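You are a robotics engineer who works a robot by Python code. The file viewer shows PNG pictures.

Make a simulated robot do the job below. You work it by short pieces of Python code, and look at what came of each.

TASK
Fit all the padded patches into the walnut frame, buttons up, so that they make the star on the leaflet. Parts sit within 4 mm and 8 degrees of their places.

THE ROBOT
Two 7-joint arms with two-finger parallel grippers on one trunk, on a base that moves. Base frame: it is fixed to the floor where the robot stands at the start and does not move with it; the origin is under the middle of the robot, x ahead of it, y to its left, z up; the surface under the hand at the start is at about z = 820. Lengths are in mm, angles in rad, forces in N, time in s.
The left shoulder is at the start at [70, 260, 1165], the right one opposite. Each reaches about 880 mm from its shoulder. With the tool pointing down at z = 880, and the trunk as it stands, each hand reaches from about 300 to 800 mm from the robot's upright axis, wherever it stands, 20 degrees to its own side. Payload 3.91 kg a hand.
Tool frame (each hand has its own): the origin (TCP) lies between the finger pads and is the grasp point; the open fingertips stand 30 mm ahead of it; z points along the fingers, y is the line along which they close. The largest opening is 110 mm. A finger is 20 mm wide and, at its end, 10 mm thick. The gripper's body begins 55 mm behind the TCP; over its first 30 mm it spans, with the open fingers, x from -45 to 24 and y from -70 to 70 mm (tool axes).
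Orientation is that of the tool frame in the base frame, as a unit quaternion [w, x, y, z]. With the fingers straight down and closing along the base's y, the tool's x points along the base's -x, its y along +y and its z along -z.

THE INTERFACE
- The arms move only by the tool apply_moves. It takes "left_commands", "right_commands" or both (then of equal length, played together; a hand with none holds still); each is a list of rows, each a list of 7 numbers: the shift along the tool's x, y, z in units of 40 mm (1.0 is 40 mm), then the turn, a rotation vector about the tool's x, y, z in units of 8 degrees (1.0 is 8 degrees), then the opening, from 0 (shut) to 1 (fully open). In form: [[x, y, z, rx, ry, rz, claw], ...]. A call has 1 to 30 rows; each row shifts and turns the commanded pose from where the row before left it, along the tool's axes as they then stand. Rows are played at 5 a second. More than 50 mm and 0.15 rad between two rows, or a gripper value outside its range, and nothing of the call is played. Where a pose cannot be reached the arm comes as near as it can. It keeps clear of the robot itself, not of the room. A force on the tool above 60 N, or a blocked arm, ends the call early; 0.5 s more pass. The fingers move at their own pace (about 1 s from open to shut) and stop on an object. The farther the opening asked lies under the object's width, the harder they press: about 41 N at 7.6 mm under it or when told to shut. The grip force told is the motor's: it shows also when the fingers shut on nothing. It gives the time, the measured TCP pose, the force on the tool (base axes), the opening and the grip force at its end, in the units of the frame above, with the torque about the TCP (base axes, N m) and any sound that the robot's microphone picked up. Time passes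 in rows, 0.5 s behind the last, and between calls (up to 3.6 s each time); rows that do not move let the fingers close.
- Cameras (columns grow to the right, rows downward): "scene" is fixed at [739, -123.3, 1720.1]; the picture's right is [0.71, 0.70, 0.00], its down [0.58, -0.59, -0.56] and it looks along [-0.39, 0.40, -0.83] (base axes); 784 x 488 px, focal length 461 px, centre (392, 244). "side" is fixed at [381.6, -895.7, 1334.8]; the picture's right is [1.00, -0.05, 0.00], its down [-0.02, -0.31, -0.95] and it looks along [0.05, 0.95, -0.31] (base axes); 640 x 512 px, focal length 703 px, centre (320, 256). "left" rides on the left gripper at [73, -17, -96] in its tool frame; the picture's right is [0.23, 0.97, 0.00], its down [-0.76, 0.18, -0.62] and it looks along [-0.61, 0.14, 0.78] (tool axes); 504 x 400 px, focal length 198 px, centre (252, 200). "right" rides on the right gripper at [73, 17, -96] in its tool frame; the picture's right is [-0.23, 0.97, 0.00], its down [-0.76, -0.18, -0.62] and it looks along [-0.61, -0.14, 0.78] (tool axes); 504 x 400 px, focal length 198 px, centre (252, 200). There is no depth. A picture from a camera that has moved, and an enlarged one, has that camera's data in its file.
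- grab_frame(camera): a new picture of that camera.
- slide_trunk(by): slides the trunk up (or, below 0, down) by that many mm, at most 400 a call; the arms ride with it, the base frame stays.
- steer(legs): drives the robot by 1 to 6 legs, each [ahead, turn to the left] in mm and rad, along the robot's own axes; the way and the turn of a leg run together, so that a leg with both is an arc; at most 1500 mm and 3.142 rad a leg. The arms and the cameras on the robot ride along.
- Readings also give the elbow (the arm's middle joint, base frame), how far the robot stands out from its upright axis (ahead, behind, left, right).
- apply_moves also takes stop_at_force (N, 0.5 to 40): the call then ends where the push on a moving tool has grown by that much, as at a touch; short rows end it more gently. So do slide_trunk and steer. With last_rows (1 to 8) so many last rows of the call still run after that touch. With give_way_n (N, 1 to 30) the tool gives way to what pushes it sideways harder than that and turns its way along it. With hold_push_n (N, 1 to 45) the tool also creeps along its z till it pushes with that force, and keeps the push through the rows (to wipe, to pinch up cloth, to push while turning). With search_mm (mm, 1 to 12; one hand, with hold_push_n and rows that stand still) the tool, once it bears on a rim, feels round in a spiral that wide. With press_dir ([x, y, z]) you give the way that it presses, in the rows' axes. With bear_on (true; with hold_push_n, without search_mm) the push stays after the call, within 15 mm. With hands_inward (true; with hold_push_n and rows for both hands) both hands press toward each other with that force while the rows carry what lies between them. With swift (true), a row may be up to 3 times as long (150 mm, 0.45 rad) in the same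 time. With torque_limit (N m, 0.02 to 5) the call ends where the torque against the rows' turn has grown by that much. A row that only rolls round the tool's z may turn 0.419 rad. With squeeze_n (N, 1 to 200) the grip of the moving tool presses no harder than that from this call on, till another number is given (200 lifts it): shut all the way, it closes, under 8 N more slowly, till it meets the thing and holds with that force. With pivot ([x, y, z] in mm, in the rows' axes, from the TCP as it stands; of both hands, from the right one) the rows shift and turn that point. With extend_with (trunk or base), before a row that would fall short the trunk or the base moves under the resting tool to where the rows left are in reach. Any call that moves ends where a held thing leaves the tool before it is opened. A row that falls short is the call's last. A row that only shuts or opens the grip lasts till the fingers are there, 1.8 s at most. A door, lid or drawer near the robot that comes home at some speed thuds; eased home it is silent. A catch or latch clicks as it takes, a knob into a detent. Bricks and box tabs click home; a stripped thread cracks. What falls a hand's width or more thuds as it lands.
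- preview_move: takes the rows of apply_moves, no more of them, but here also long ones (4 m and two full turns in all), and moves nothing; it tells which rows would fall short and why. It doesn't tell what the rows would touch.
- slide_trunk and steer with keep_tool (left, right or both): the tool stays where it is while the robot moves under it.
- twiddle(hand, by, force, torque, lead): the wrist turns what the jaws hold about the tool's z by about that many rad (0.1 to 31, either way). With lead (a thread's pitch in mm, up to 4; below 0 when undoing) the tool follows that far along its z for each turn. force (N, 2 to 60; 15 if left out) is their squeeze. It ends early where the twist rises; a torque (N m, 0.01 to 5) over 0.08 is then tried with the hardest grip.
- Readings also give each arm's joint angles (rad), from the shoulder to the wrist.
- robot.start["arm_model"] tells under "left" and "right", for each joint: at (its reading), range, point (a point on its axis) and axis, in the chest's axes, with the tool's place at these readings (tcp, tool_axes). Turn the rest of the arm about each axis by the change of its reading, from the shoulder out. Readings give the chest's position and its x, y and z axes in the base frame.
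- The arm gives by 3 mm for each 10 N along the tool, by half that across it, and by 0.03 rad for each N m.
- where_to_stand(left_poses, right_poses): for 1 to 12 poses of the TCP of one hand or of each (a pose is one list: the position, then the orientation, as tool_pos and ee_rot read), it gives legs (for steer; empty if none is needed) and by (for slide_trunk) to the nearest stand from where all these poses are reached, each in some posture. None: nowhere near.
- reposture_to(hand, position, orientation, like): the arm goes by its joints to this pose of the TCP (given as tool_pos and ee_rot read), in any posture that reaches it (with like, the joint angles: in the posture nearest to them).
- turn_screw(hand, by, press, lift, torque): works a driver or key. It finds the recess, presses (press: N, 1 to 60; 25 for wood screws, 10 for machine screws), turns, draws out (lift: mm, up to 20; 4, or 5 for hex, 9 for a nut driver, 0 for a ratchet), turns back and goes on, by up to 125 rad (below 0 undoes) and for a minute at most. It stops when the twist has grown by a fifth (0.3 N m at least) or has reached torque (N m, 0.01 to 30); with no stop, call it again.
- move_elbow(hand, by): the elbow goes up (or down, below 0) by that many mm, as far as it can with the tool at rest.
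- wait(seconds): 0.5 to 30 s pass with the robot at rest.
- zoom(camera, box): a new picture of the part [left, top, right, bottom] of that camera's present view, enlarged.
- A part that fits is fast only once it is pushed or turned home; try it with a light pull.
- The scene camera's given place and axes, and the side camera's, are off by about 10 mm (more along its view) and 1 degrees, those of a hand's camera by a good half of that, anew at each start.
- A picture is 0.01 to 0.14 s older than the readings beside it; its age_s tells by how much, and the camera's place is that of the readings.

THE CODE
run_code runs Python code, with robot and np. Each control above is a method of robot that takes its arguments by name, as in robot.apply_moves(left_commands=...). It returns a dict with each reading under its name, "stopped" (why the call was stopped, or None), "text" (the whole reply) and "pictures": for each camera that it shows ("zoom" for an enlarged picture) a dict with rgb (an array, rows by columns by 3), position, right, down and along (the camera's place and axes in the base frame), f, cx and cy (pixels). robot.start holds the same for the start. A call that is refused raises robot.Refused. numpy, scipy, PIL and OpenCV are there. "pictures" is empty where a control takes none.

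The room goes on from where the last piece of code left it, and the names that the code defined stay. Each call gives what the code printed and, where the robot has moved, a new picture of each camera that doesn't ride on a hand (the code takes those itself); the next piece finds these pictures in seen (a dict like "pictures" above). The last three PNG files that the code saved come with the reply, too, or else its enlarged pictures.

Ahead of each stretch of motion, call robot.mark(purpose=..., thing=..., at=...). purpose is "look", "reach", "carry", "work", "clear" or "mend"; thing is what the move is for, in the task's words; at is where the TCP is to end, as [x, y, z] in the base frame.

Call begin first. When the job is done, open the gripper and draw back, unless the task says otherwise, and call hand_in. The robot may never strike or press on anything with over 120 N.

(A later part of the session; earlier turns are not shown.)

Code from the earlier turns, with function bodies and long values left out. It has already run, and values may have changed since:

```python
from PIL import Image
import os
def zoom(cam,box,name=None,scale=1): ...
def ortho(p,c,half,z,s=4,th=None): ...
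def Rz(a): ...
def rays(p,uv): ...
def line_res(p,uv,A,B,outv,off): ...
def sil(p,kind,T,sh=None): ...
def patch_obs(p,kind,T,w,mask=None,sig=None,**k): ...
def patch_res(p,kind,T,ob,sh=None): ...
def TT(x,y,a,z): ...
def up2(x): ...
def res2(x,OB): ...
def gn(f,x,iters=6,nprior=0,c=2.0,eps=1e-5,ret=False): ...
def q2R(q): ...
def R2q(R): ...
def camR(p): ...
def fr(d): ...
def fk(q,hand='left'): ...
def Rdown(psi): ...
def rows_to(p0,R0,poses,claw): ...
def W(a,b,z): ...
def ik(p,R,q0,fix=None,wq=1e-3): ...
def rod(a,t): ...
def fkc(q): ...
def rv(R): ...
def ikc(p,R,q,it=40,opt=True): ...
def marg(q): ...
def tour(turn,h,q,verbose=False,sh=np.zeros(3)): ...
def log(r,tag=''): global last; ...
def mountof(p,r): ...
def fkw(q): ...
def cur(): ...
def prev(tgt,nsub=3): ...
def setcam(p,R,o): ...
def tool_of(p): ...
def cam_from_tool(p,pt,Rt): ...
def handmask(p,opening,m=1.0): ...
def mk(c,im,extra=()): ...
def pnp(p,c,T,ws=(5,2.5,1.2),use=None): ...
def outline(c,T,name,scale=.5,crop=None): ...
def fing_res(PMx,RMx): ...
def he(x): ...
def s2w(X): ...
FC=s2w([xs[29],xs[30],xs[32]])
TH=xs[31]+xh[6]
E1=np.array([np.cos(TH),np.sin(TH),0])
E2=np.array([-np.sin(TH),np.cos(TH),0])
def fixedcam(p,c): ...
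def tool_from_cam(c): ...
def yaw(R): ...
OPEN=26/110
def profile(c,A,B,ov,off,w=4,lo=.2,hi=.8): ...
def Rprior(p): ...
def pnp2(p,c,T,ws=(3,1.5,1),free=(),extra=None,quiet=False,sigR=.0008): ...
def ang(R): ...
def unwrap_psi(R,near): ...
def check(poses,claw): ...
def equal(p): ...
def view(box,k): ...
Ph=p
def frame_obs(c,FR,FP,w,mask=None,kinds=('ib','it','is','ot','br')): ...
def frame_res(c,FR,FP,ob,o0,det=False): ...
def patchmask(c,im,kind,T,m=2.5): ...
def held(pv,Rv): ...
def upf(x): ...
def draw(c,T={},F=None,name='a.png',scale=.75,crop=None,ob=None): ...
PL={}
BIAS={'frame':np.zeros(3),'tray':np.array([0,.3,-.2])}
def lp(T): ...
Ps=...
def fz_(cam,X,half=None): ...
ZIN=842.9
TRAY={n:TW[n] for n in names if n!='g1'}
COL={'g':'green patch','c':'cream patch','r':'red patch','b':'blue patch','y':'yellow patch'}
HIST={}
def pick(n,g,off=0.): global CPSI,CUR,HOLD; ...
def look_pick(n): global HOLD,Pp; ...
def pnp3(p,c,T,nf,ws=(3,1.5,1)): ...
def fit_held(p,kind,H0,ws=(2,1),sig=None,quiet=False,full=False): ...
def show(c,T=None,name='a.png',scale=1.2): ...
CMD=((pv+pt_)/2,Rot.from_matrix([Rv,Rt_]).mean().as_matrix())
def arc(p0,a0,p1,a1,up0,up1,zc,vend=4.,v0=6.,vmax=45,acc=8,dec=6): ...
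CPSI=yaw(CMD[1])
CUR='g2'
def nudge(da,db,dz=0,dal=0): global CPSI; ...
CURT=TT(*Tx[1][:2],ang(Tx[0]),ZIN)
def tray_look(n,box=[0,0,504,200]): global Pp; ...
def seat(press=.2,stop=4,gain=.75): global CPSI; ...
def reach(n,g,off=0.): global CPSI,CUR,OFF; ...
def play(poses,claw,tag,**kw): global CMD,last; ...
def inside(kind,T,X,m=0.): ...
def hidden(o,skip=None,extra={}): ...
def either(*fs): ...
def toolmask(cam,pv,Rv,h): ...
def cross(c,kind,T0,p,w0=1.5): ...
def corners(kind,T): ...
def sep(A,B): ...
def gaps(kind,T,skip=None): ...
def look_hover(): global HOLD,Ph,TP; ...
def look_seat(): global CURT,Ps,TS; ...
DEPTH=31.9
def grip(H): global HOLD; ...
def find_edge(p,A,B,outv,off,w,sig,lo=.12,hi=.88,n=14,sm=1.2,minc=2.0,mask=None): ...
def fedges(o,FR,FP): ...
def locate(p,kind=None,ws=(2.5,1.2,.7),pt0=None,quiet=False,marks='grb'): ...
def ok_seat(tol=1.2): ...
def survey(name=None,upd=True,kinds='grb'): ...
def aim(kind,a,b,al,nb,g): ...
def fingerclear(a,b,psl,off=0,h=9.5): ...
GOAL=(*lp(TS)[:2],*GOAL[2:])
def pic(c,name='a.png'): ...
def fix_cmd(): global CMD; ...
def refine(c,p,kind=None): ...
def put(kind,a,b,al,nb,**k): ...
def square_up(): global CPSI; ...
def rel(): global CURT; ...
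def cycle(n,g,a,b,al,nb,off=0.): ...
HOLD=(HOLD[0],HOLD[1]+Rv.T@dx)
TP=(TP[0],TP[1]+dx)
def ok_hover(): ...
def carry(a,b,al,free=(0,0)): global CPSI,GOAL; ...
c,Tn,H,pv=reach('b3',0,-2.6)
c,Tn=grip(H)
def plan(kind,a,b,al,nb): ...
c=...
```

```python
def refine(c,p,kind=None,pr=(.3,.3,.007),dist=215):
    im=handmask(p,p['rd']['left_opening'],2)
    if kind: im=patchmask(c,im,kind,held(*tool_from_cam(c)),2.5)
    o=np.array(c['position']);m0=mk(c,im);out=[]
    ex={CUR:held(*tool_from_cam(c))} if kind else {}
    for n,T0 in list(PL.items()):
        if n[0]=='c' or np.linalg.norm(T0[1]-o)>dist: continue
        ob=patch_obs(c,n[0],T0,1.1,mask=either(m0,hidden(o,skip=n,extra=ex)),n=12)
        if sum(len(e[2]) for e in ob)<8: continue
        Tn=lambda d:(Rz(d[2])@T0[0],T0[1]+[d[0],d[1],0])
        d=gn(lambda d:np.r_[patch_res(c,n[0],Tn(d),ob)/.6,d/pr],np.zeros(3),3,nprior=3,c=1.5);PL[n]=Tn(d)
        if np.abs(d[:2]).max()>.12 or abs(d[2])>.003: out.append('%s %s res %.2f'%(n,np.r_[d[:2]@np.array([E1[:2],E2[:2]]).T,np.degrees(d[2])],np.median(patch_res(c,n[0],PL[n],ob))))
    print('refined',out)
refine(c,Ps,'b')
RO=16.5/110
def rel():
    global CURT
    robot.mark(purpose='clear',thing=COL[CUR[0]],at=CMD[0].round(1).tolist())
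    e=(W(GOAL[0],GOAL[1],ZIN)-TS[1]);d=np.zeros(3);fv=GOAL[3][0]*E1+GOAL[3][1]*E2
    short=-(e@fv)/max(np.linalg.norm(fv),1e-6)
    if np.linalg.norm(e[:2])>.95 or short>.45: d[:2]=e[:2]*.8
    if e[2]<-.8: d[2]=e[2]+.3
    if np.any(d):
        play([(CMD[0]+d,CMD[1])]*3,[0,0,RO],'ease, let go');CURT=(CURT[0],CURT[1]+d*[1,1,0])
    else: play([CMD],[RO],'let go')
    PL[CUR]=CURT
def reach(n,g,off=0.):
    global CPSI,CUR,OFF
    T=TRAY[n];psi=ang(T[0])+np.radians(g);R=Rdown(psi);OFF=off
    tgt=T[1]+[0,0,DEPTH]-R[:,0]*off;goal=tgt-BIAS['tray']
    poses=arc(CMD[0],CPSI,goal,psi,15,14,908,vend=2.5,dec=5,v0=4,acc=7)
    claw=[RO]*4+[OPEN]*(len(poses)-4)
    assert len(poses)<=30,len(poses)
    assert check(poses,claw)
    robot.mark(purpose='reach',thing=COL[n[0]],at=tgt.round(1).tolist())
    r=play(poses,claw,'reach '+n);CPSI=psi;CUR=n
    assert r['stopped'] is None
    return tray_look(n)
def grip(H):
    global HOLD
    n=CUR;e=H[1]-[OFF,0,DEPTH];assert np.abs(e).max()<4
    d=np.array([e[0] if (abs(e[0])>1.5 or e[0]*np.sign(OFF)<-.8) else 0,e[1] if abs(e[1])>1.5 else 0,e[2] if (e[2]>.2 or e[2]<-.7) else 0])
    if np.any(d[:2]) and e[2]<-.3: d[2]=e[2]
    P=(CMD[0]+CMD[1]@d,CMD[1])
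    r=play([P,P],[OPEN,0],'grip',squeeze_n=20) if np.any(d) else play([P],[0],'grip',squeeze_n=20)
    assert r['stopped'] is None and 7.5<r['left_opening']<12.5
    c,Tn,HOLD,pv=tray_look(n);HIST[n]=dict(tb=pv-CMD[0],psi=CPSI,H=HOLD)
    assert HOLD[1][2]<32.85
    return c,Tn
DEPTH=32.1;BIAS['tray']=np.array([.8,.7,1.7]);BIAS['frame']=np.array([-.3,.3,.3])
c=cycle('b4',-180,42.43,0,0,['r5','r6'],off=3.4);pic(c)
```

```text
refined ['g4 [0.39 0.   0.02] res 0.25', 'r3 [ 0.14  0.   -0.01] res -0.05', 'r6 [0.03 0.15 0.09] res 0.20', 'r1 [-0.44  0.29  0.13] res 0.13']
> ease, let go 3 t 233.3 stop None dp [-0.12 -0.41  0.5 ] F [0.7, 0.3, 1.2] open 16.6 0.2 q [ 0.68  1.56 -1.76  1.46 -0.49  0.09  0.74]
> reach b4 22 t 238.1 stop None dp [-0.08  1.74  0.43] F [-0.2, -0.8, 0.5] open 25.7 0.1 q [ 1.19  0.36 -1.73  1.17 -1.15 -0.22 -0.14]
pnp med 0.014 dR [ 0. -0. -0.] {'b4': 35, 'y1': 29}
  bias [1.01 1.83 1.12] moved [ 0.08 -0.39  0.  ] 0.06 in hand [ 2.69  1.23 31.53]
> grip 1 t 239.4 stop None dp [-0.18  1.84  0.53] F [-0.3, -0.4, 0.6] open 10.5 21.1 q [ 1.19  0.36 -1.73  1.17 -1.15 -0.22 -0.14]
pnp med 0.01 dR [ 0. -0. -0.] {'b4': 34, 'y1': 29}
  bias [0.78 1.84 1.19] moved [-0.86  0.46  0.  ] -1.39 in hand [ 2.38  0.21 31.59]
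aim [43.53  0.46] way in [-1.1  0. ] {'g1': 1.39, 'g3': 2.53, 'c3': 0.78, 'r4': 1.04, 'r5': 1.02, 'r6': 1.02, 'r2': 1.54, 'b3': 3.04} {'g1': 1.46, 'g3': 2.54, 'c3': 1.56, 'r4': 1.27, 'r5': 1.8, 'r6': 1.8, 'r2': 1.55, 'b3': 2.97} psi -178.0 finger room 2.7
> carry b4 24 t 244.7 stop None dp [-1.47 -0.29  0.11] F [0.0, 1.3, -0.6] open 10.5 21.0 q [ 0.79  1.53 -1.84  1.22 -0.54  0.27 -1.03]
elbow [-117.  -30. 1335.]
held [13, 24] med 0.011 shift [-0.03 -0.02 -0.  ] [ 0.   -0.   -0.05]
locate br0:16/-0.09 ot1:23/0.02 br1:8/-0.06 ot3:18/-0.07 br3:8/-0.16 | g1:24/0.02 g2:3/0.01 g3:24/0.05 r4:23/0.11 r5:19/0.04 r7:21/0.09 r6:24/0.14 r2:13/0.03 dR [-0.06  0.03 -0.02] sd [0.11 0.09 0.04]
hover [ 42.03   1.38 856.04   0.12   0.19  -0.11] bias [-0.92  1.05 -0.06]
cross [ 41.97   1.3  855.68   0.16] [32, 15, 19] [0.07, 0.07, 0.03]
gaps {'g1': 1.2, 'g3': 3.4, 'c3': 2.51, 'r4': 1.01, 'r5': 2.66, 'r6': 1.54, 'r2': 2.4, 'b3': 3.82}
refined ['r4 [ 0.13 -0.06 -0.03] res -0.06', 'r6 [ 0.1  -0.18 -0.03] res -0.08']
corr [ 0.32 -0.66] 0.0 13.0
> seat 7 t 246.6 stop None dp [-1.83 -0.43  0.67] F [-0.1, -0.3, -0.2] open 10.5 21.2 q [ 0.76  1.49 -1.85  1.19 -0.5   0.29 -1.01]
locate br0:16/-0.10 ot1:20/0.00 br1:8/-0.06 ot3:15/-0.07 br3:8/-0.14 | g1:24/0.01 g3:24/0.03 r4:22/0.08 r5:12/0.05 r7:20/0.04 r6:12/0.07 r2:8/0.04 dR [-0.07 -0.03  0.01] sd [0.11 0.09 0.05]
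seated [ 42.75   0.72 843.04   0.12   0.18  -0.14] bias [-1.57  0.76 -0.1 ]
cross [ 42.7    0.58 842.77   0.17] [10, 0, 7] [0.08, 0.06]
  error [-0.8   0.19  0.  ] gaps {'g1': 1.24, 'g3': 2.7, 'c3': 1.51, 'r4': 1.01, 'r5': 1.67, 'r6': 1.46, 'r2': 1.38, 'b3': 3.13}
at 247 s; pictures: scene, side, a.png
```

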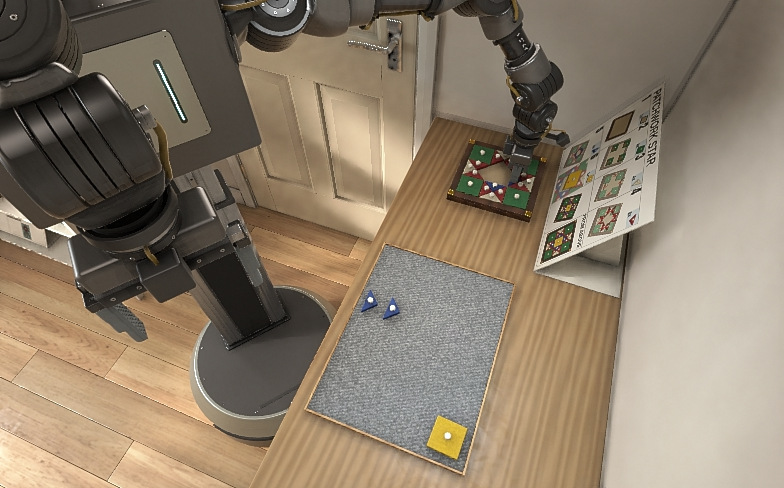

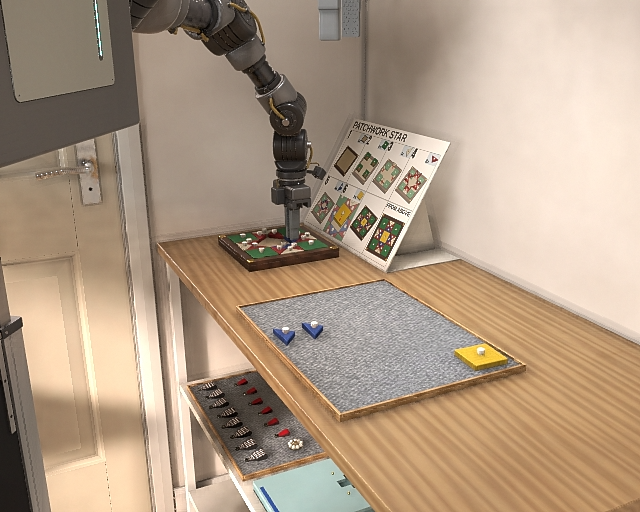

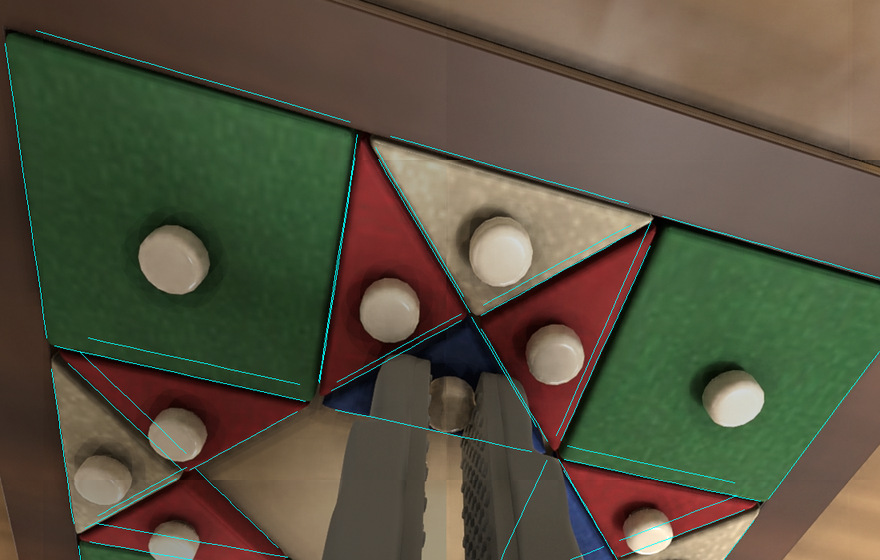

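```python
BIAS['tray']=np.array([.7,.7,1.2]);BIAS['frame']=np.array([-.6,.4,.1])
c=cycle('b2',-180,0,42.43,90,['r4','r7'],off=3.8);pic(c)
```

```text
> ease, let go 3 t 247.5 stop None dp [-1.98 -0.04  0.67] F [0.1, -0.1, -0.3] open 16.7 0.0 q [ 0.76  1.49 -1.85  1.18 -0.5   0.29 -1.01]
> reach b2 19 t 251.7 stop None dp [1.28 0.39 0.63] F [-0.1, -1.5, -0.3] open 26.6 0.0 q [ 0.99  0.8  -1.7   1.96 -1.19 -0.57  0.14]
pnp med 0.013 dR [-0. -0. -0.] {'b2': 40}
  bias [0.7  0.7  1.22] moved [-0.28 -0.56  0.  ] 0.01 in hand [ 3.29  0.47 32.12]
> grip 1 t 252.9 stop None dp [0.78 0.69 0.33] F [0.4, 0.4, 1.6] open 10.4 20.7 q [ 0.99  0.8  -1.7   1.96 -1.18 -0.57  0.14]
pnp med 0.008 dR [-0. -0. -0.] {'b2': 39}
  bias [0.7 0.7 1.2] moved [ 0.16 -0.13  0.  ] 0.04 in hand [ 3.87  0.23 32.1 ]
aim [-0.49 43.53] way in [ 0.   -1.05] {'g1': 2.63, 'g2': 1.6, 'c1': 0.82, 'r4': 1.06, 'r7': 1.06, 'r6': 1.65, 'r1': 1.88, 'b4': 2.83} {'g1': 2.63, 'g2': 1.6, 'c1': 1.56, 'r4': 1.8, 'r7': 1.8, 'r6': 2.39, 'r1': 0.96, 'b4': 2.83} psi -90.0 finger room 4.3
> carry b2 20 t 257.3 stop None dp [-1.09  0.95  0.4 ] F [-0.4, -0.2, 0.6] open 10.4 21.1 q [ 0.69  1.59 -1.92  1.28 -0.35  0.3   0.55]
elbow [-133.  -18. 1350.]
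held [15, 26, 3] med 0.016 shift [-0.03  0.   -0.  ] [ 0.   -0.   -0.21]
locate ot0:13/-0.08 br0:8/-0.04 br1:16/-0.08 ot2:23/0.01 br2:8/-0.07 | g1:24/0.07 g2:24/0.11 g4:3/0.23 r4:21/0.04 r7:12/0.15 r6:17/0.08 r8:21/0.08 r1:22/0.33 dR [-0.08 -0.01 -0.04] sd [0.11 0.1  0.05]
hover [ -1.59  43.54 856.63  90.29  -0.32   0.33] bias [-2.18  1.16  0.35]
cross [ -1.56  43.57 856.46  90.33] [22, 25, 21] [0.15, 0.11, 0.06]
gaps {'g1': 3.65, 'g2': 0.58, 'c1': 1.62, 'r4': 1.78, 'r7': 0.22, 'r6': 2.24, 'r1': 1.76, 'b4': 3.85}
refined ['r1 [-0.28  0.12  0.04] res -0.05']
NOT LOWERED
at 257 s; pictures: scene, side, a.png
```

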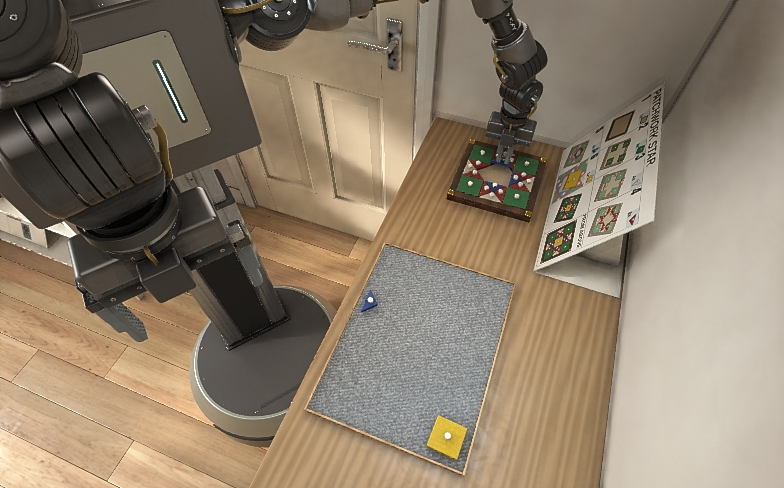

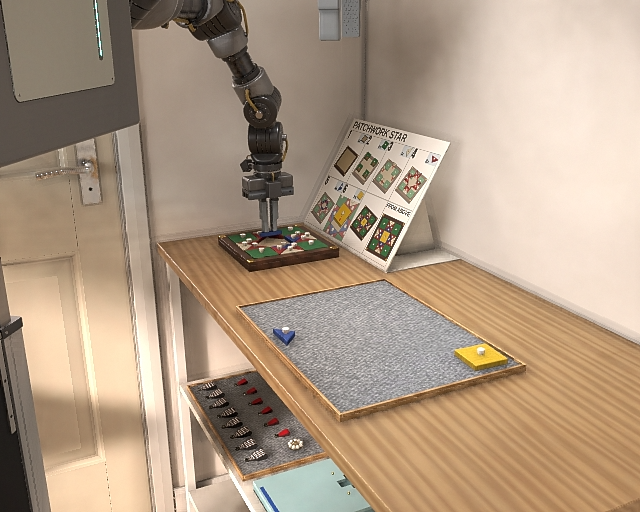

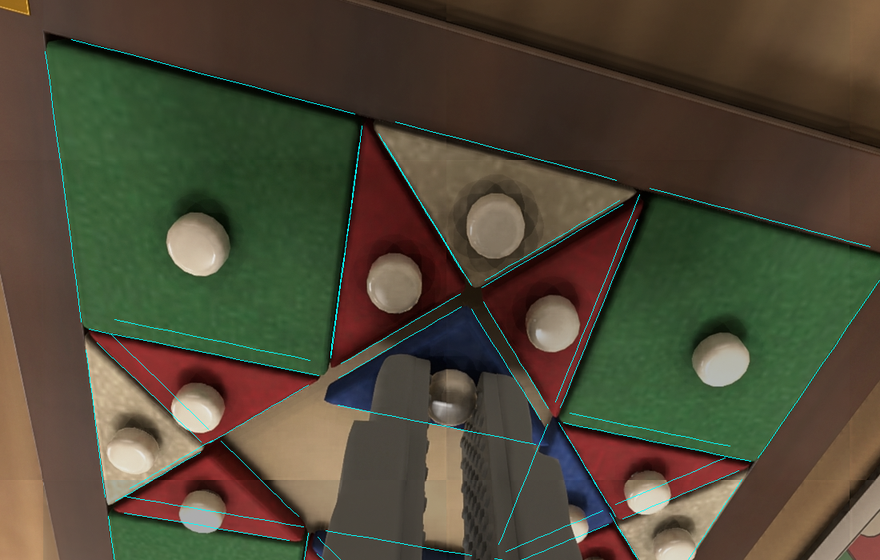

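```python
c=seat(press=0.,stop=4,gain=.8);pic(c,'b.png')
def ok_hover():
    e=lp(TP)[:2]-np.array(GOAL[:2])-GOAL[3];da=(lp(TP)[3]-GOAL[2]+180)%360-180
    return np.linalg.norm(e)<2.0 and abs(da)<2 and np.linalg.norm(HIST[CUR]['x'])<1 and np.linalg.norm(HIST[CUR]['hb'])<3
BIAS['tray']=np.array([.8,.7,1.2]);BIAS['frame']=np.array([-1.1,.3,.2])
c=cycle('b1',-180,-42.43,0,180,['r8','r1'],off=3.6);pic(c)
```

```text
corr [ 0.86 -0.86] 0.0 13.6
> seat 7 t 259.2 stop None dp [-1.81  0.35 -0.26] F [0.1, 0.5, -0.6] open 10.4 20.2 q [ 0.67  1.55 -1.94  1.24 -0.31  0.31  0.58]
locate ot0:13/-0.08 br0:8/-0.04 br1:16/-0.09 ot2:20/0.01 br2:8/-0.08 | g1:24/0.05 g2:24/0.04 r4:12/0.04 r7:12/0.07 r6:13/0.07 r8:19/0.09 r1:20/0.09 dR [-0.09 -0.04  0.02] sd [0.11 0.09 0.05]
seated [ -0.09  43.28 843.15  90.3   -0.35   0.27] bias [-1.43  0.95  0.51]
cross [ -0.28  43.21 842.99  90.2 ] [22, 26, 0] [0.02, 0.06]
  error [ 0.31 -0.28  0.17] gaps {'g1': 2.28, 'g2': 1.85, 'c1': 0.87, 'r4': 1.09, 'r7': 1.35, 'r6': 1.4, 'r1': 1.3, 'b4': 2.46}
> let go 1 t 260.2 stop None dp [-2.01  0.35 -0.26] F [0.0, -0.2, -0.1] open 16.3 0.1 q [ 0.67  1.55 -1.94  1.24 -0.31  0.31  0.58]
> reach b1 20 t 264.6 stop None dp [1.64 0.73 1.13] F [-0.7, 0.4, 0.0] open 26.3 0.1 q [ 1.    0.73 -1.81  2.07 -1.2  -0.67  0.39]
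pnp med 0.01 dR [ 0. -0. -0.] {'b1': 38}
  bias [0.8 0.7 0.7] moved [-0.09 -0.49  0.  ] 0.17 in hand [ 3.33  0.48 31.6 ]
> grip 1 t 265.8 stop None dp [-0.36  0.93  1.53] F [-0.2, -0.8, 0.8] open 10.2 21.1 q [ 1.    0.73 -1.81  2.07 -1.2  -0.66  0.39]
pnp med 0.006 dR [-0. -0. -0.] {'b1': 38}
  bias [0.8 0.7 1.2] moved [ 0.19 -0.01  0.  ] 0.09 in hand [ 3.83  0.14 32.09]
aim [-43.22   0.28] way in [1.27 0.  ] {'g2': 0.86, 'g4': 2.5, 'c2': 1.02, 'r3': 1.53, 'r7': 1.43, 'r8': 0.9, 'r1': 0.9, 'b3': 2.39, 'b2': 2.12} {'g2': 1.32, 'g4': 2.5, 'c2': 1.92, 'r3': 2.43, 'r7': 2.33, 'r8': 1.8, 'r1': 1.8, 'b3': 2.4, 'b2': 1.84} psi 0.0 finger room 4.6
> carry b1 29 t 272.1 stop None dp [-3.07 -1.32  0.11] F [0.7, 0.1, 0.2] open 10.2 20.7 q [ 0.82  1.66 -2.01  1.52 -0.38  0.11  2.15]
elbow [-147.   -7. 1368.]
held [15, 27] med 0.013 shift [0.06 0.05 0.  ] [ 0.   -0.   -0.23]
locate ot1:17/0.13 br1:8/-0.02 br2:16/-0.10 ot3:18/-0.08 br3:8/-0.08 | g2:24/0.10 g3:4/0.07 g4:24/0.19 r3:22/0.03 r7:15/0.06 r8:24/0.14 r1:21/0.10 r2:9/0.02 b3:18/0.26 dR [-0.01 -0.08 -0.12] sd [0.11 0.09 0.05]
hover [ -41.47    0.89  856.68 -179.71   -0.14    0.2 ] bias [-0.96  1.13  0.49]
cross [ -41.3     0.91  856.4  -179.69] [17, 21, 21] [0.03, 0.05, 0.04]
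gaps {'g2': 1.14, 'g4': 3.19, 'c2': 2.69, 'r3': 3.42, 'r7': 2.14, 'r8': 2.59, 'r1': 1.62, 'b3': 3.09, 'b2': 1.16}
refined ['g4 [-0.28  0.05  0.03] res -0.05', 'r8 [-0.2  -0.04 -0.08] res -0.08', 'b3 [ 0.21 -0.24 -0.05] res 0.02']
corr [-0.42 -0.47] 0.0 13.6
> seat 7 t 273.9 stop None dp [-0.69 -0.33 -0.36] F [-0.4, -1.0, -0.1] open 10.2 20.6 q [ 0.8   1.62 -2.04  1.49 -0.33  0.11  2.17]
locate ot1:17/0.07 br1:8/-0.05 br2:16/-0.08 ot3:13/-0.02 br3:8/-0.10 | g2:24/0.05 g4:24/0.04 r3:20/0.01 r7:15/0.11 r8:12/0.09 r1:12/0.05 r2:7/0.02 b3:22/0.03 dR [-0.09 -0.01  0.03] sd [0.11 0.09 0.05]
seated [ -43.39   -0.37  843.22 -179.7    -0.16    0.2 ] bias [-0.88  0.32  0.67]
cross [ -43.37   -0.37  843.22 -179.71] [0, 5, 0] [0.04]
  error [-0.17 -0.65  0.32] gaps {'g2': 1.53, 'g4': 1.85, 'c2': 0.38, 'r3': 1.11, 'r7': 1.65, 'r8': 0.44, 'r1': 0.98, 'b3': 2.02, 'b2': 2.46}
at 274 s; pictures: scene, side, b.png, a.png
```

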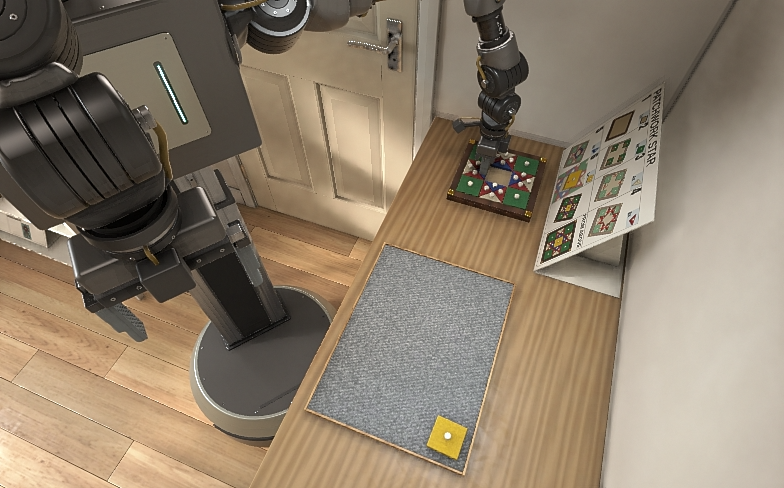

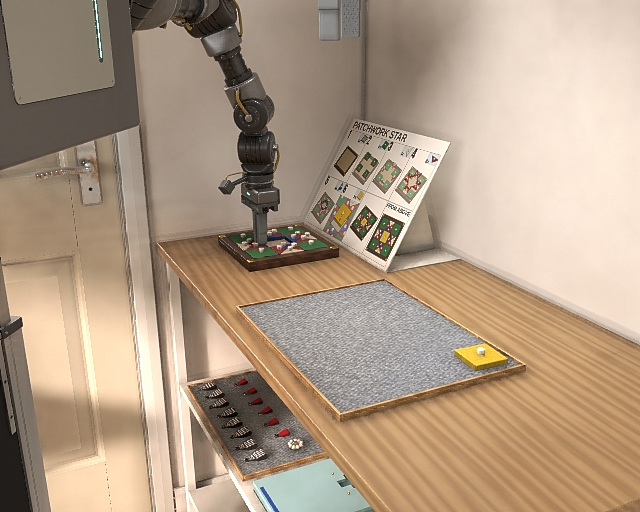

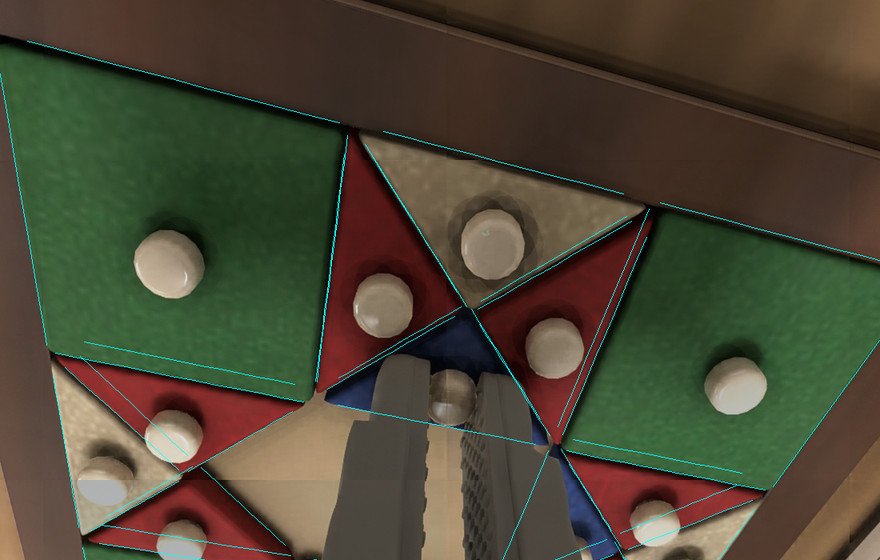

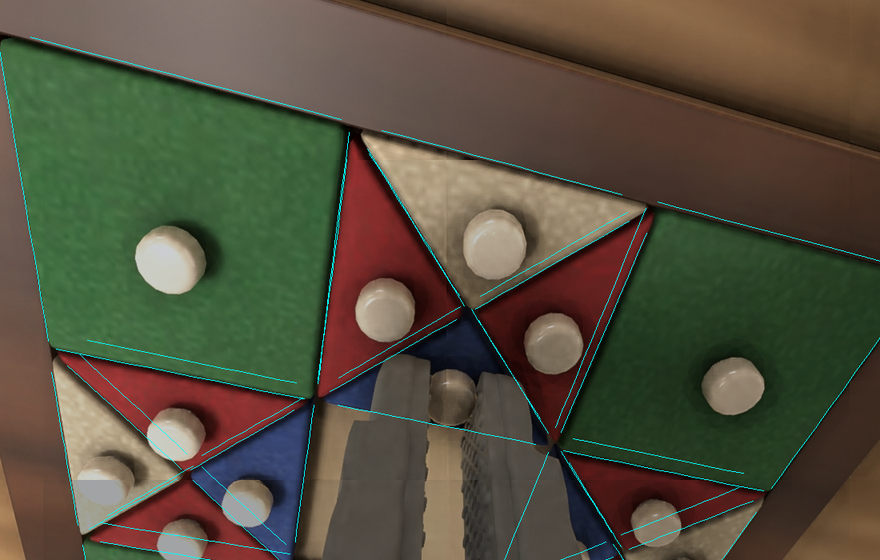

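```python
BIAS['tray']=np.array([.8,.7,1.7]);DEPTH=31.95
assert ok_seat()
rel()
c,Tn,H,pv=reach('y1',0,0.)
c,Tn=grip(H)
fit_held(Pp,'y',HOLD,full=True)
S=survey('a.png',kinds='b');os.remove('b.png')
for n in('b1','b2','b3','b4'): print(n,corners('b',PL[n]).round(1).tolist())
```

```text
> let go 1 t 274.7 stop None dp [-1.69 -0.53 -0.56] F [-1.1, 0.8, 0.9] open 16.6 0.0 q [ 0.8   1.62 -2.04  1.49 -0.33  0.11  2.17]
> reach y1 23 t 280.0 stop None dp [0.37 2.32 1.88] F [0.1, 0.2, -0.2] open 26.1 0.1 q [ 1.22  0.16 -1.81  0.51 -1.12  0.07  2.59]
pnp med 0.009 dR [-0.  0.  0.] {'y1': 58}
  bias [0.8  0.7  2.36] moved [-0.95 -1.95  0.  ] -0.02 in hand [ 1.71 -1.52 32.61]
> grip 2 t 281.4 stop None dp [0.57 1.72 1.74] F [-0.7, 0.0, 0.8] open 10.2 20.3 q [ 1.21  0.16 -1.8   0.51 -1.12  0.07  2.59]
pnp med 0.008 dR [-0.  0.  0.] {'y1': 76}
  bias [0.8  0.7  2.46] moved [-1.04 -1.92  0.  ] 0.03 in hand [ 0.06  0.12 32.05]
held [17, 30, 30] med 0.006 shift [-0.02  0.    0.06] [0.03 0.1  0.01]
frame moved [-0.24  0.05] 0.0
   b3 [ -0.34 -43.51 -90.41] -> [ -0.34 -43.71 -90.46] [14, 7]
   b4 [43.37  0.5   0.12] -> [43.52  1.05  0.25] [32, 22]
   b2 [-0.19 43.25 90.3 ] -> [-0.26 43.26 90.02] [46, 44]
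   b1 [ -43.38   -0.37 -179.7 ] -> [ -44.06    0.1  -179.94] [32, 11]
b1 [[-31.5, 28.7], [-60.4, -0.5], [-31.2, -29.3]]
b2 [[28.8, 31.4], [-0.3, 60.2], [-29.1, 31.1]]
b3 [[-29.2, -31.3], [-0.5, -60.5], [28.7, -31.7]]
b4 [[31.4, -28.5], [60.3, 0.5], [31.3, 29.4]]
at 281 s; pictures: scene, side, a.png
```

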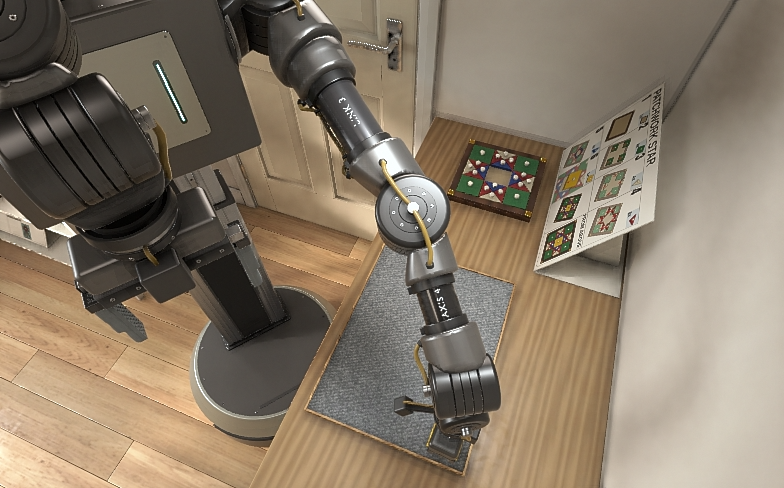

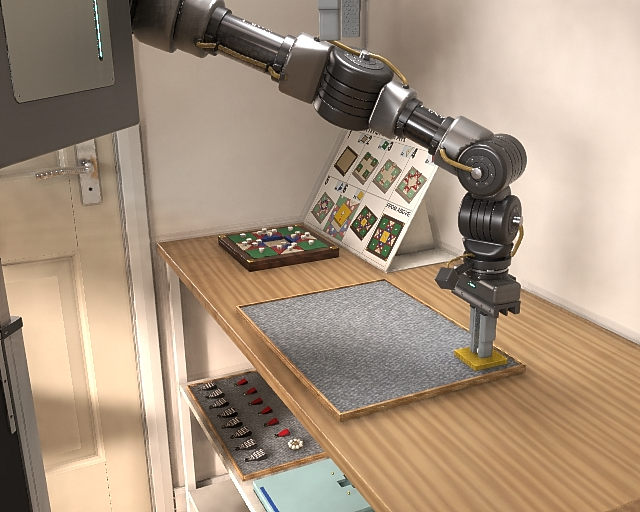

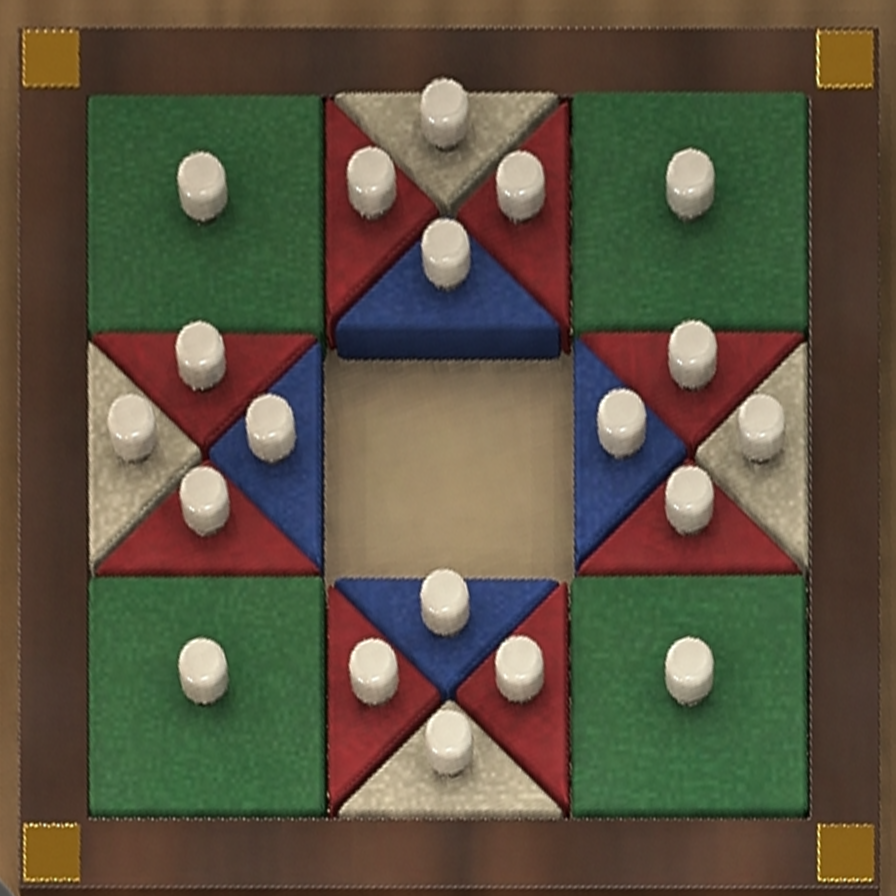

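```python
BIAS['frame']=np.array([-.9,.6,.3])
c=carry(0.,-.1,0,free=(0,0));refine(c,Ph,'y')
if ok_hover(): c=seat(press=.2,stop=5,gain=.8)
else: print('NOT LOWERED')
pic(c)
```

```text
> carry y1 24 t 286.6 stop None dp [-2.32  0.96 -0.45] F [-0.3, -0.4, -0.3] open 10.2 20.3 q [ 0.82  1.6  -1.94  1.39 -0.46  0.18  2.13]
elbow [-135.  -16. 1353.]
held [17, 30, 30] med 0.029 shift [ 0.06 -0.04 -0.  ] [-0.    0.    0.01]
locate ot1:21/0.07 br1:8/-0.06 ot2:7/-0.02 br2:8/-0.08 ot3:19/-0.04 | g1:10/0.12 g2:36/0.06 g3:12/0.01 g4:22/0.06 r3:24/0.03 r4:21/0.15 r5:8/0.07 r7:22/0.08 r8:35/0.10 r1:24/0.15 r2:24/0.04 b3:12/0.04 b2:14/0.07 b1:24/0.25 dR [-0.02 -0.04 -0.  ] sd [0.1  0.09 0.05]
hover [  0.31   0.19 856.25   0.38   0.18  -0.05] bias [-0.73  1.02  0.15]
cross [  0.16   0.21 856.25   0.38] [48, 43, 41] [0.09, 0.05, 0.07]
gaps {'g1': 1.55, 'g2': 1.51, 'g3': 1.9, 'g4': 1.7, 'r3': 2.4, 'r4': 1.6, 'r5': 1.67, 'r7': 2.45, 'r6': 2.61, 'r8': 2.04, 'r1': 2.44, 'r2': 1.98, 'b3': 1.76, 'b4': 1.45, 'b2': 1.46, 'b1': 2.03}
refined ['r8 [ 0.12 -0.08  0.05] res 0.04', 'r1 [-0.14 -0.1  -0.03] res -0.07', 'b1 [-0.22  0.08 -0.02] res 0.01']
corr [-0.19 -0.24] -0.38 13.6
> seat 7 t 288.5 stop None dp [-1.74  0.35  0.1 ] F [0.7, 0.4, 1.1] open 10.2 20.7 q [ 0.79  1.57 -1.96  1.36 -0.41  0.19  2.15]
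locate ot1:20/0.05 br1:8/-0.09 ot2:5/-0.15 br2:8/-0.08 ot3:17/0.02 | g1:7/0.01 g2:36/0.02 g3:9/0.06 g4:22/0.05 r3:24/0.01 r4:20/0.05 r5:7/0.06 r7:22/0.04 r8:36/0.03 r1:24/0.08 r2:22/0.02 b3:12/0.03 b2:17/0.04 b1:12/0.04 dR [-0.04  0.04 -0.  ] sd [0.09 0.08 0.04]
seated [  0.06   0.21 842.98  -0.13   0.12  -0.02] bias [-0.92  1.26  0.44]
cross [  0.04   0.23 842.85  -0.14] [22, 23, 25] [0.05, 0.21, 0.01]
  error [0.05 0.32 0.02] gaps {'g1': 1.47, 'g2': 1.64, 'g3': 1.67, 'g4': 1.93, 'r3': 2.61, 'r4': 1.69, 'r5': 1.96, 'r7': 2.4, 'r6': 2.53, 'r8': 1.82, 'r1': 2.65, 'r2': 1.72, 'b3': 2.07, 'b4': 1.65, 'b2': 1.21, 'b1': 1.9}
at 288 s; pictures: scene, side, a.png
```

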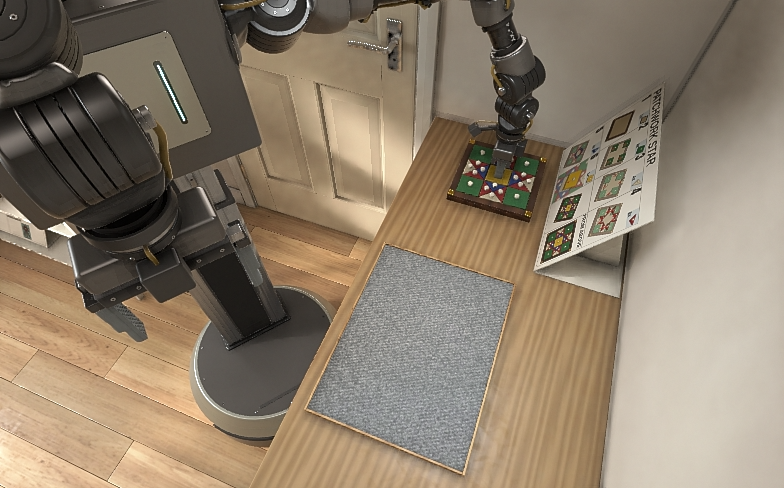

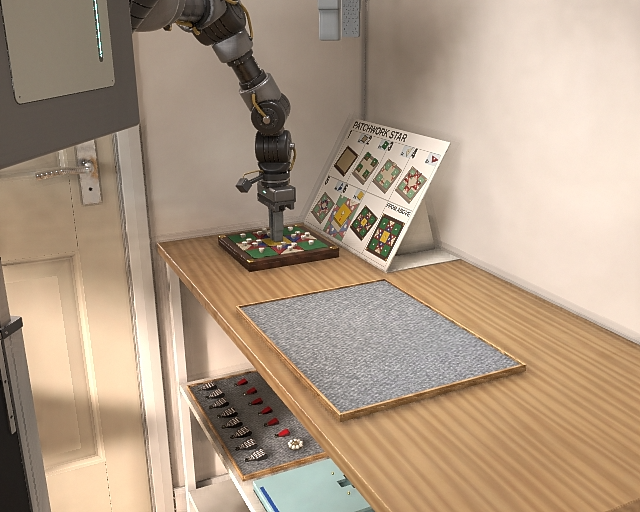

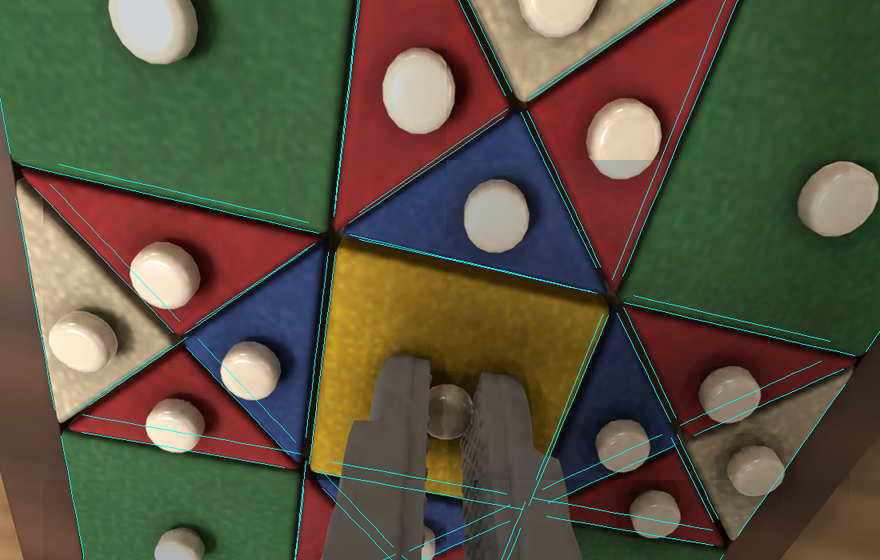

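```python
tgt=W(-40,-20,1040)
robot.mark(purpose='clear',thing='yellow patch',at=tgt.round(1).tolist())
p0=CMD[0].copy();R0_=CMD[1]
fz=[0,.03,.1,.22,.38,.56,.73,.87,.96,1];fx=[0,0,0,.05,.2,.42,.65,.84,.95,1]
poses=[(p0+(tgt-p0)*[a,a,b],R0_) for a,b in zip(fx,fz)];claw=[OPEN]*4+[.45,.65,.85,1,1,1]
assert check(poses,claw)
r=play(poses,claw,'let go, clear');PL['y1']=CURT
p=view([126,0,378,200],4);Pf=p
c=locate(p,None,ws=(3,1.5,.8))
Image.fromarray(ortho(c,FC,112,ZIN,s=4)).save('a.png')
zoom('side',[215,200,345,290],'b',1.8)
S=survey('c.png',kinds='gy')
```

```text
> let go, clear 10 t 291.4 stop None dp [-2.74  1.4   0.6 ] F [0.1, 0.2, 0.5] open 110.0 0.1 q [ 0.98  1.98 -1.62  1.82 -0.94  0.07  2.09]
locate ot0:13/-0.45 br0:8/-0.00 ot1:21/0.04 br1:8/0.10 br2:16/0.01 ot3:19/-0.12 br3:12/-0.19 | g1:24/0.10 g2:24/0.20 g3:36/0.33 g4:36/0.26 r3:24/0.10 r4:24/0.22 r5:24/0.19 r7:24/0.14 r6:24/0.06 r8:36/0.10 r1:24/0.10 r2:12/0.03 b3:24/0.17 b4:24/0.32 b2:22/0.21 b1:24/0.20 dR [-0.09 -0.05 -0.03] sd [0.18 0.18 0.08]
frame moved [-0.26  0.07] -0.0
   g1 [60.65 60.4   0.05] -> [60.42 60.34  0.11] [32, 30]
   g2 [-60.66  59.66   0.07] -> [-60.82  59.56   0.09] [32, 29]
   g3 [ 60.22 -60.42   0.36] -> [ 60.06 -60.35   0.48] [48, 32]
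   g4 [-60.34 -60.78   0.07] -> [-60.57 -60.59   0.12] [39, 32]
   y1 [ 0.05  0.22 -0.13] -> [-0.3   0.41 -0.06] [48, 32]
at 291 s; pictures: scene, side, a.png, b.png, c.png
```

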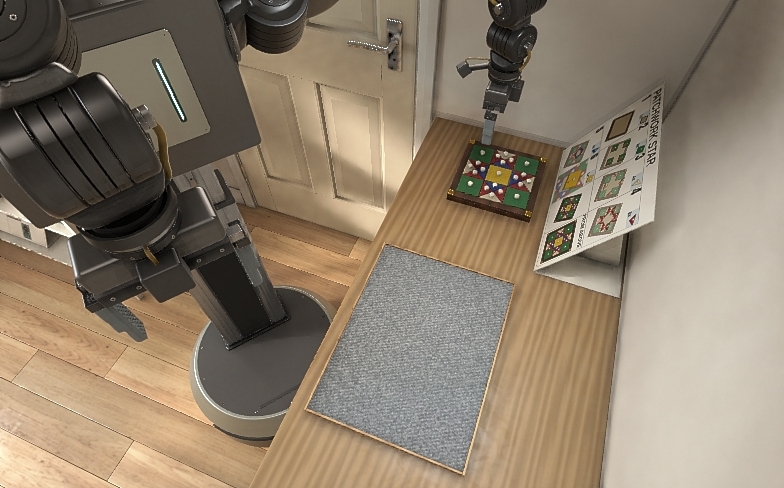

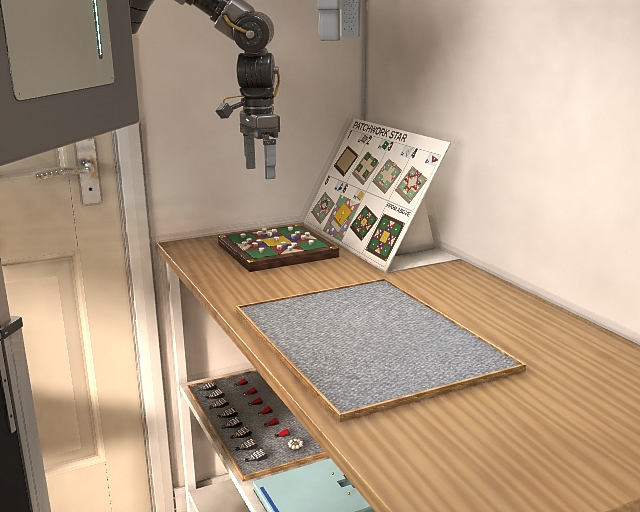

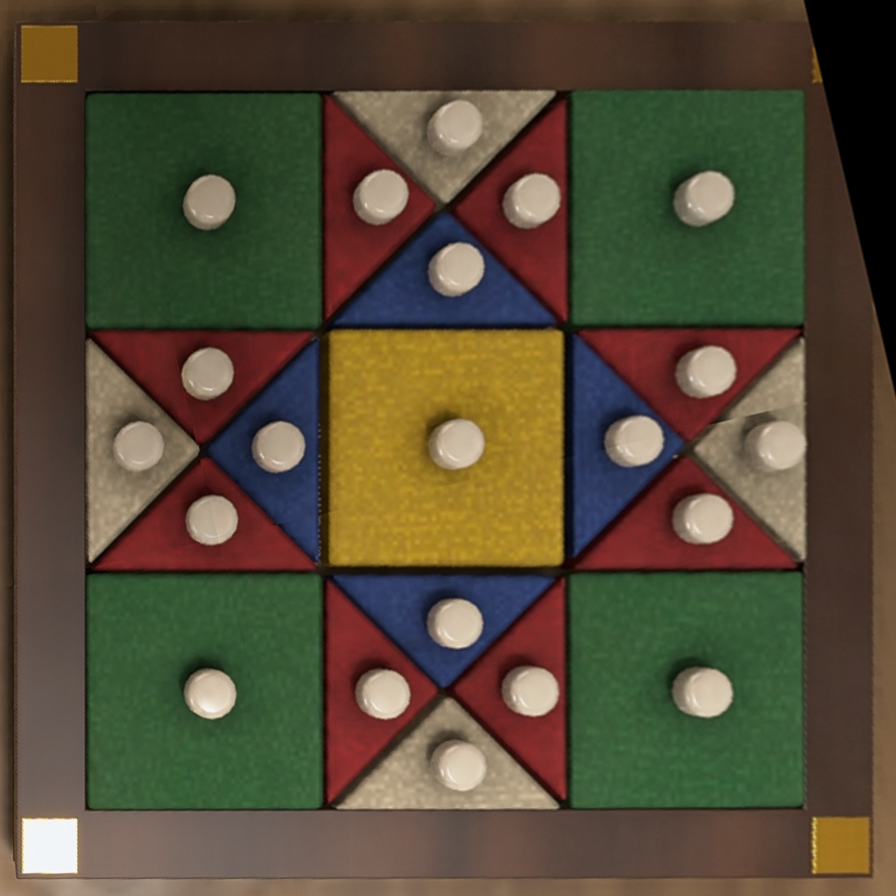

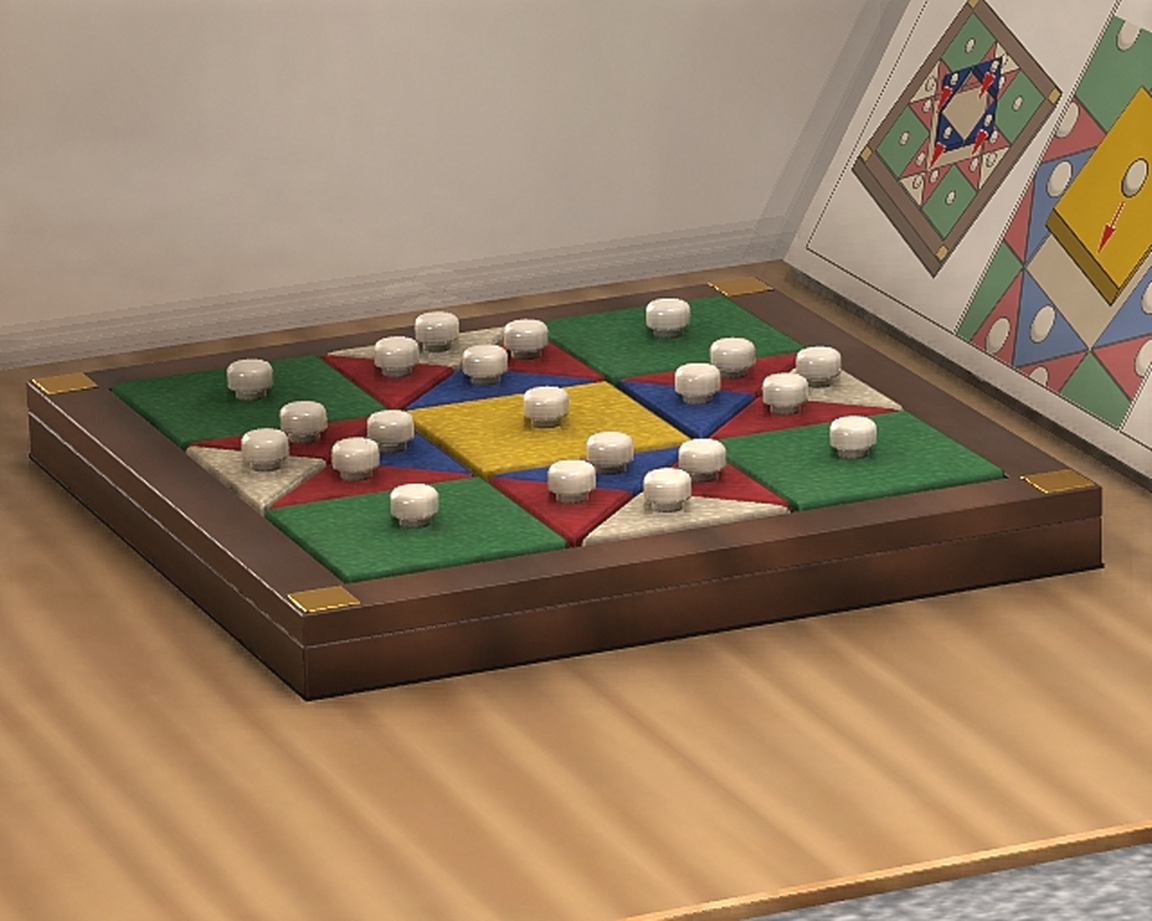

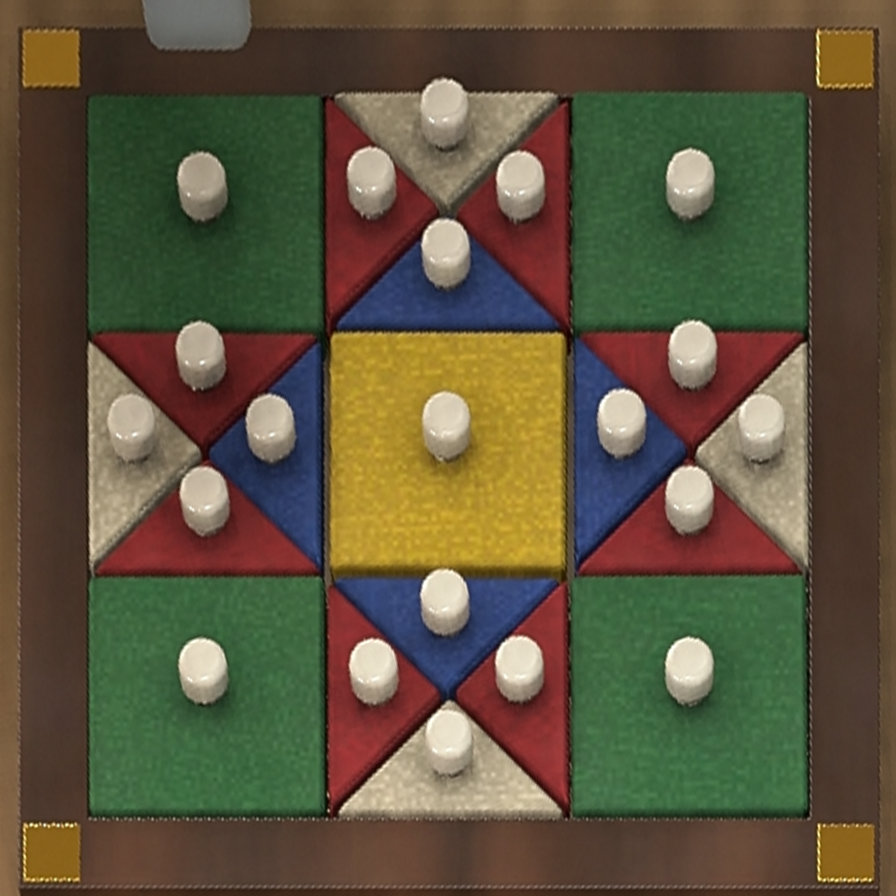

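```python
k=17.57
NOM={'g1':(60,60,0),'g2':(-60,60,0),'g3':(60,-60,0),'g4':(-60,-60,0),'c2':(-60-k,0,0),'c1':(0,60+k,-90),'c3':(60+k,0,180),'c4':(0,-60-k,90),'r3':(-k,-60,0),'r4':(k,60,180),'r5':(60,-k,90),'r7':(-k,60,0),'r6':(60,k,-90),'r8':(-60,-k,90),'r1':(-60,k,-90),'r2':(k,-60,180),'b3':(0,k-60,-90),'b4':(60-k,0,0),'b2':(0,60-k,90),'b1':(k-60,0,180),'y1':(0,0,0)}
refine(c,Pf,None,dist=420)
E={n:(round(float(np.linalg.norm(lp(PL[n])[:2]-v[:2])),1),round(float((lp(PL[n])[3]-v[2]+180)%360-180),1)) for n,v in NOM.items()}
print(len(E),E);print(max(e[0] for e in E.values()),max(abs(e[1]) for e in E.values()))
```

```text
refined ['g2 [0.17 0.15 0.02] res 0.05', 'g4 [ 0.06  0.12 -0.01] res 0.38', 'r4 [ 0.03 -0.28 -0.02] res -0.11', 'r5 [-0.05 -0.17  0.  ] res -0.01', 'r8 [ 0.15 -0.17  0.05] res -0.08', 'r1 [ 0.16 -0.03 -0.07] res 0.07', 'b3 [ 0.08 -0.14  0.02] res 0.01', 'b4 [ 0.29  0.34 -0.07] res 0.08', 'b2 [-0.18  0.33 -0.1 ] res 0.03', 'b1 [-0.13  0.14 -0.06] res 0.05']
21 {'g1': (0.8, 0.1), 'g2': (0.5, 0.1), 'g3': (0.4, 0.4), 'g4': (0.7, 0.1), 'c2': (0.5, -0.1), 'c1': (0.4, 0.2), 'c3': (0.4, 0.4), 'c4': (1.1, 0.1), 'r3': (1.0, 0.1), 'r4': (1.1, 0.2), 'r5': (0.7, 0.1), 'r7': (1.3, 0.0), 'r6': (1.2, 0.2), 'r8': (1.0, 0.0), 'r1': (0.9, -0.3), 'r2': (0.6, 0.3), 'b3': (1.3, -0.4), 'b4': (1.5, 0.1), 'b2': (1.1, 0.2), 'b1': (1.3, 0.2), 'y1': (0.3, -0.1)}
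1.5 0.4
at 291 s; pictures: none, as the robot has not moved
```

Request:
hand_in()

```text
Handed in.
```

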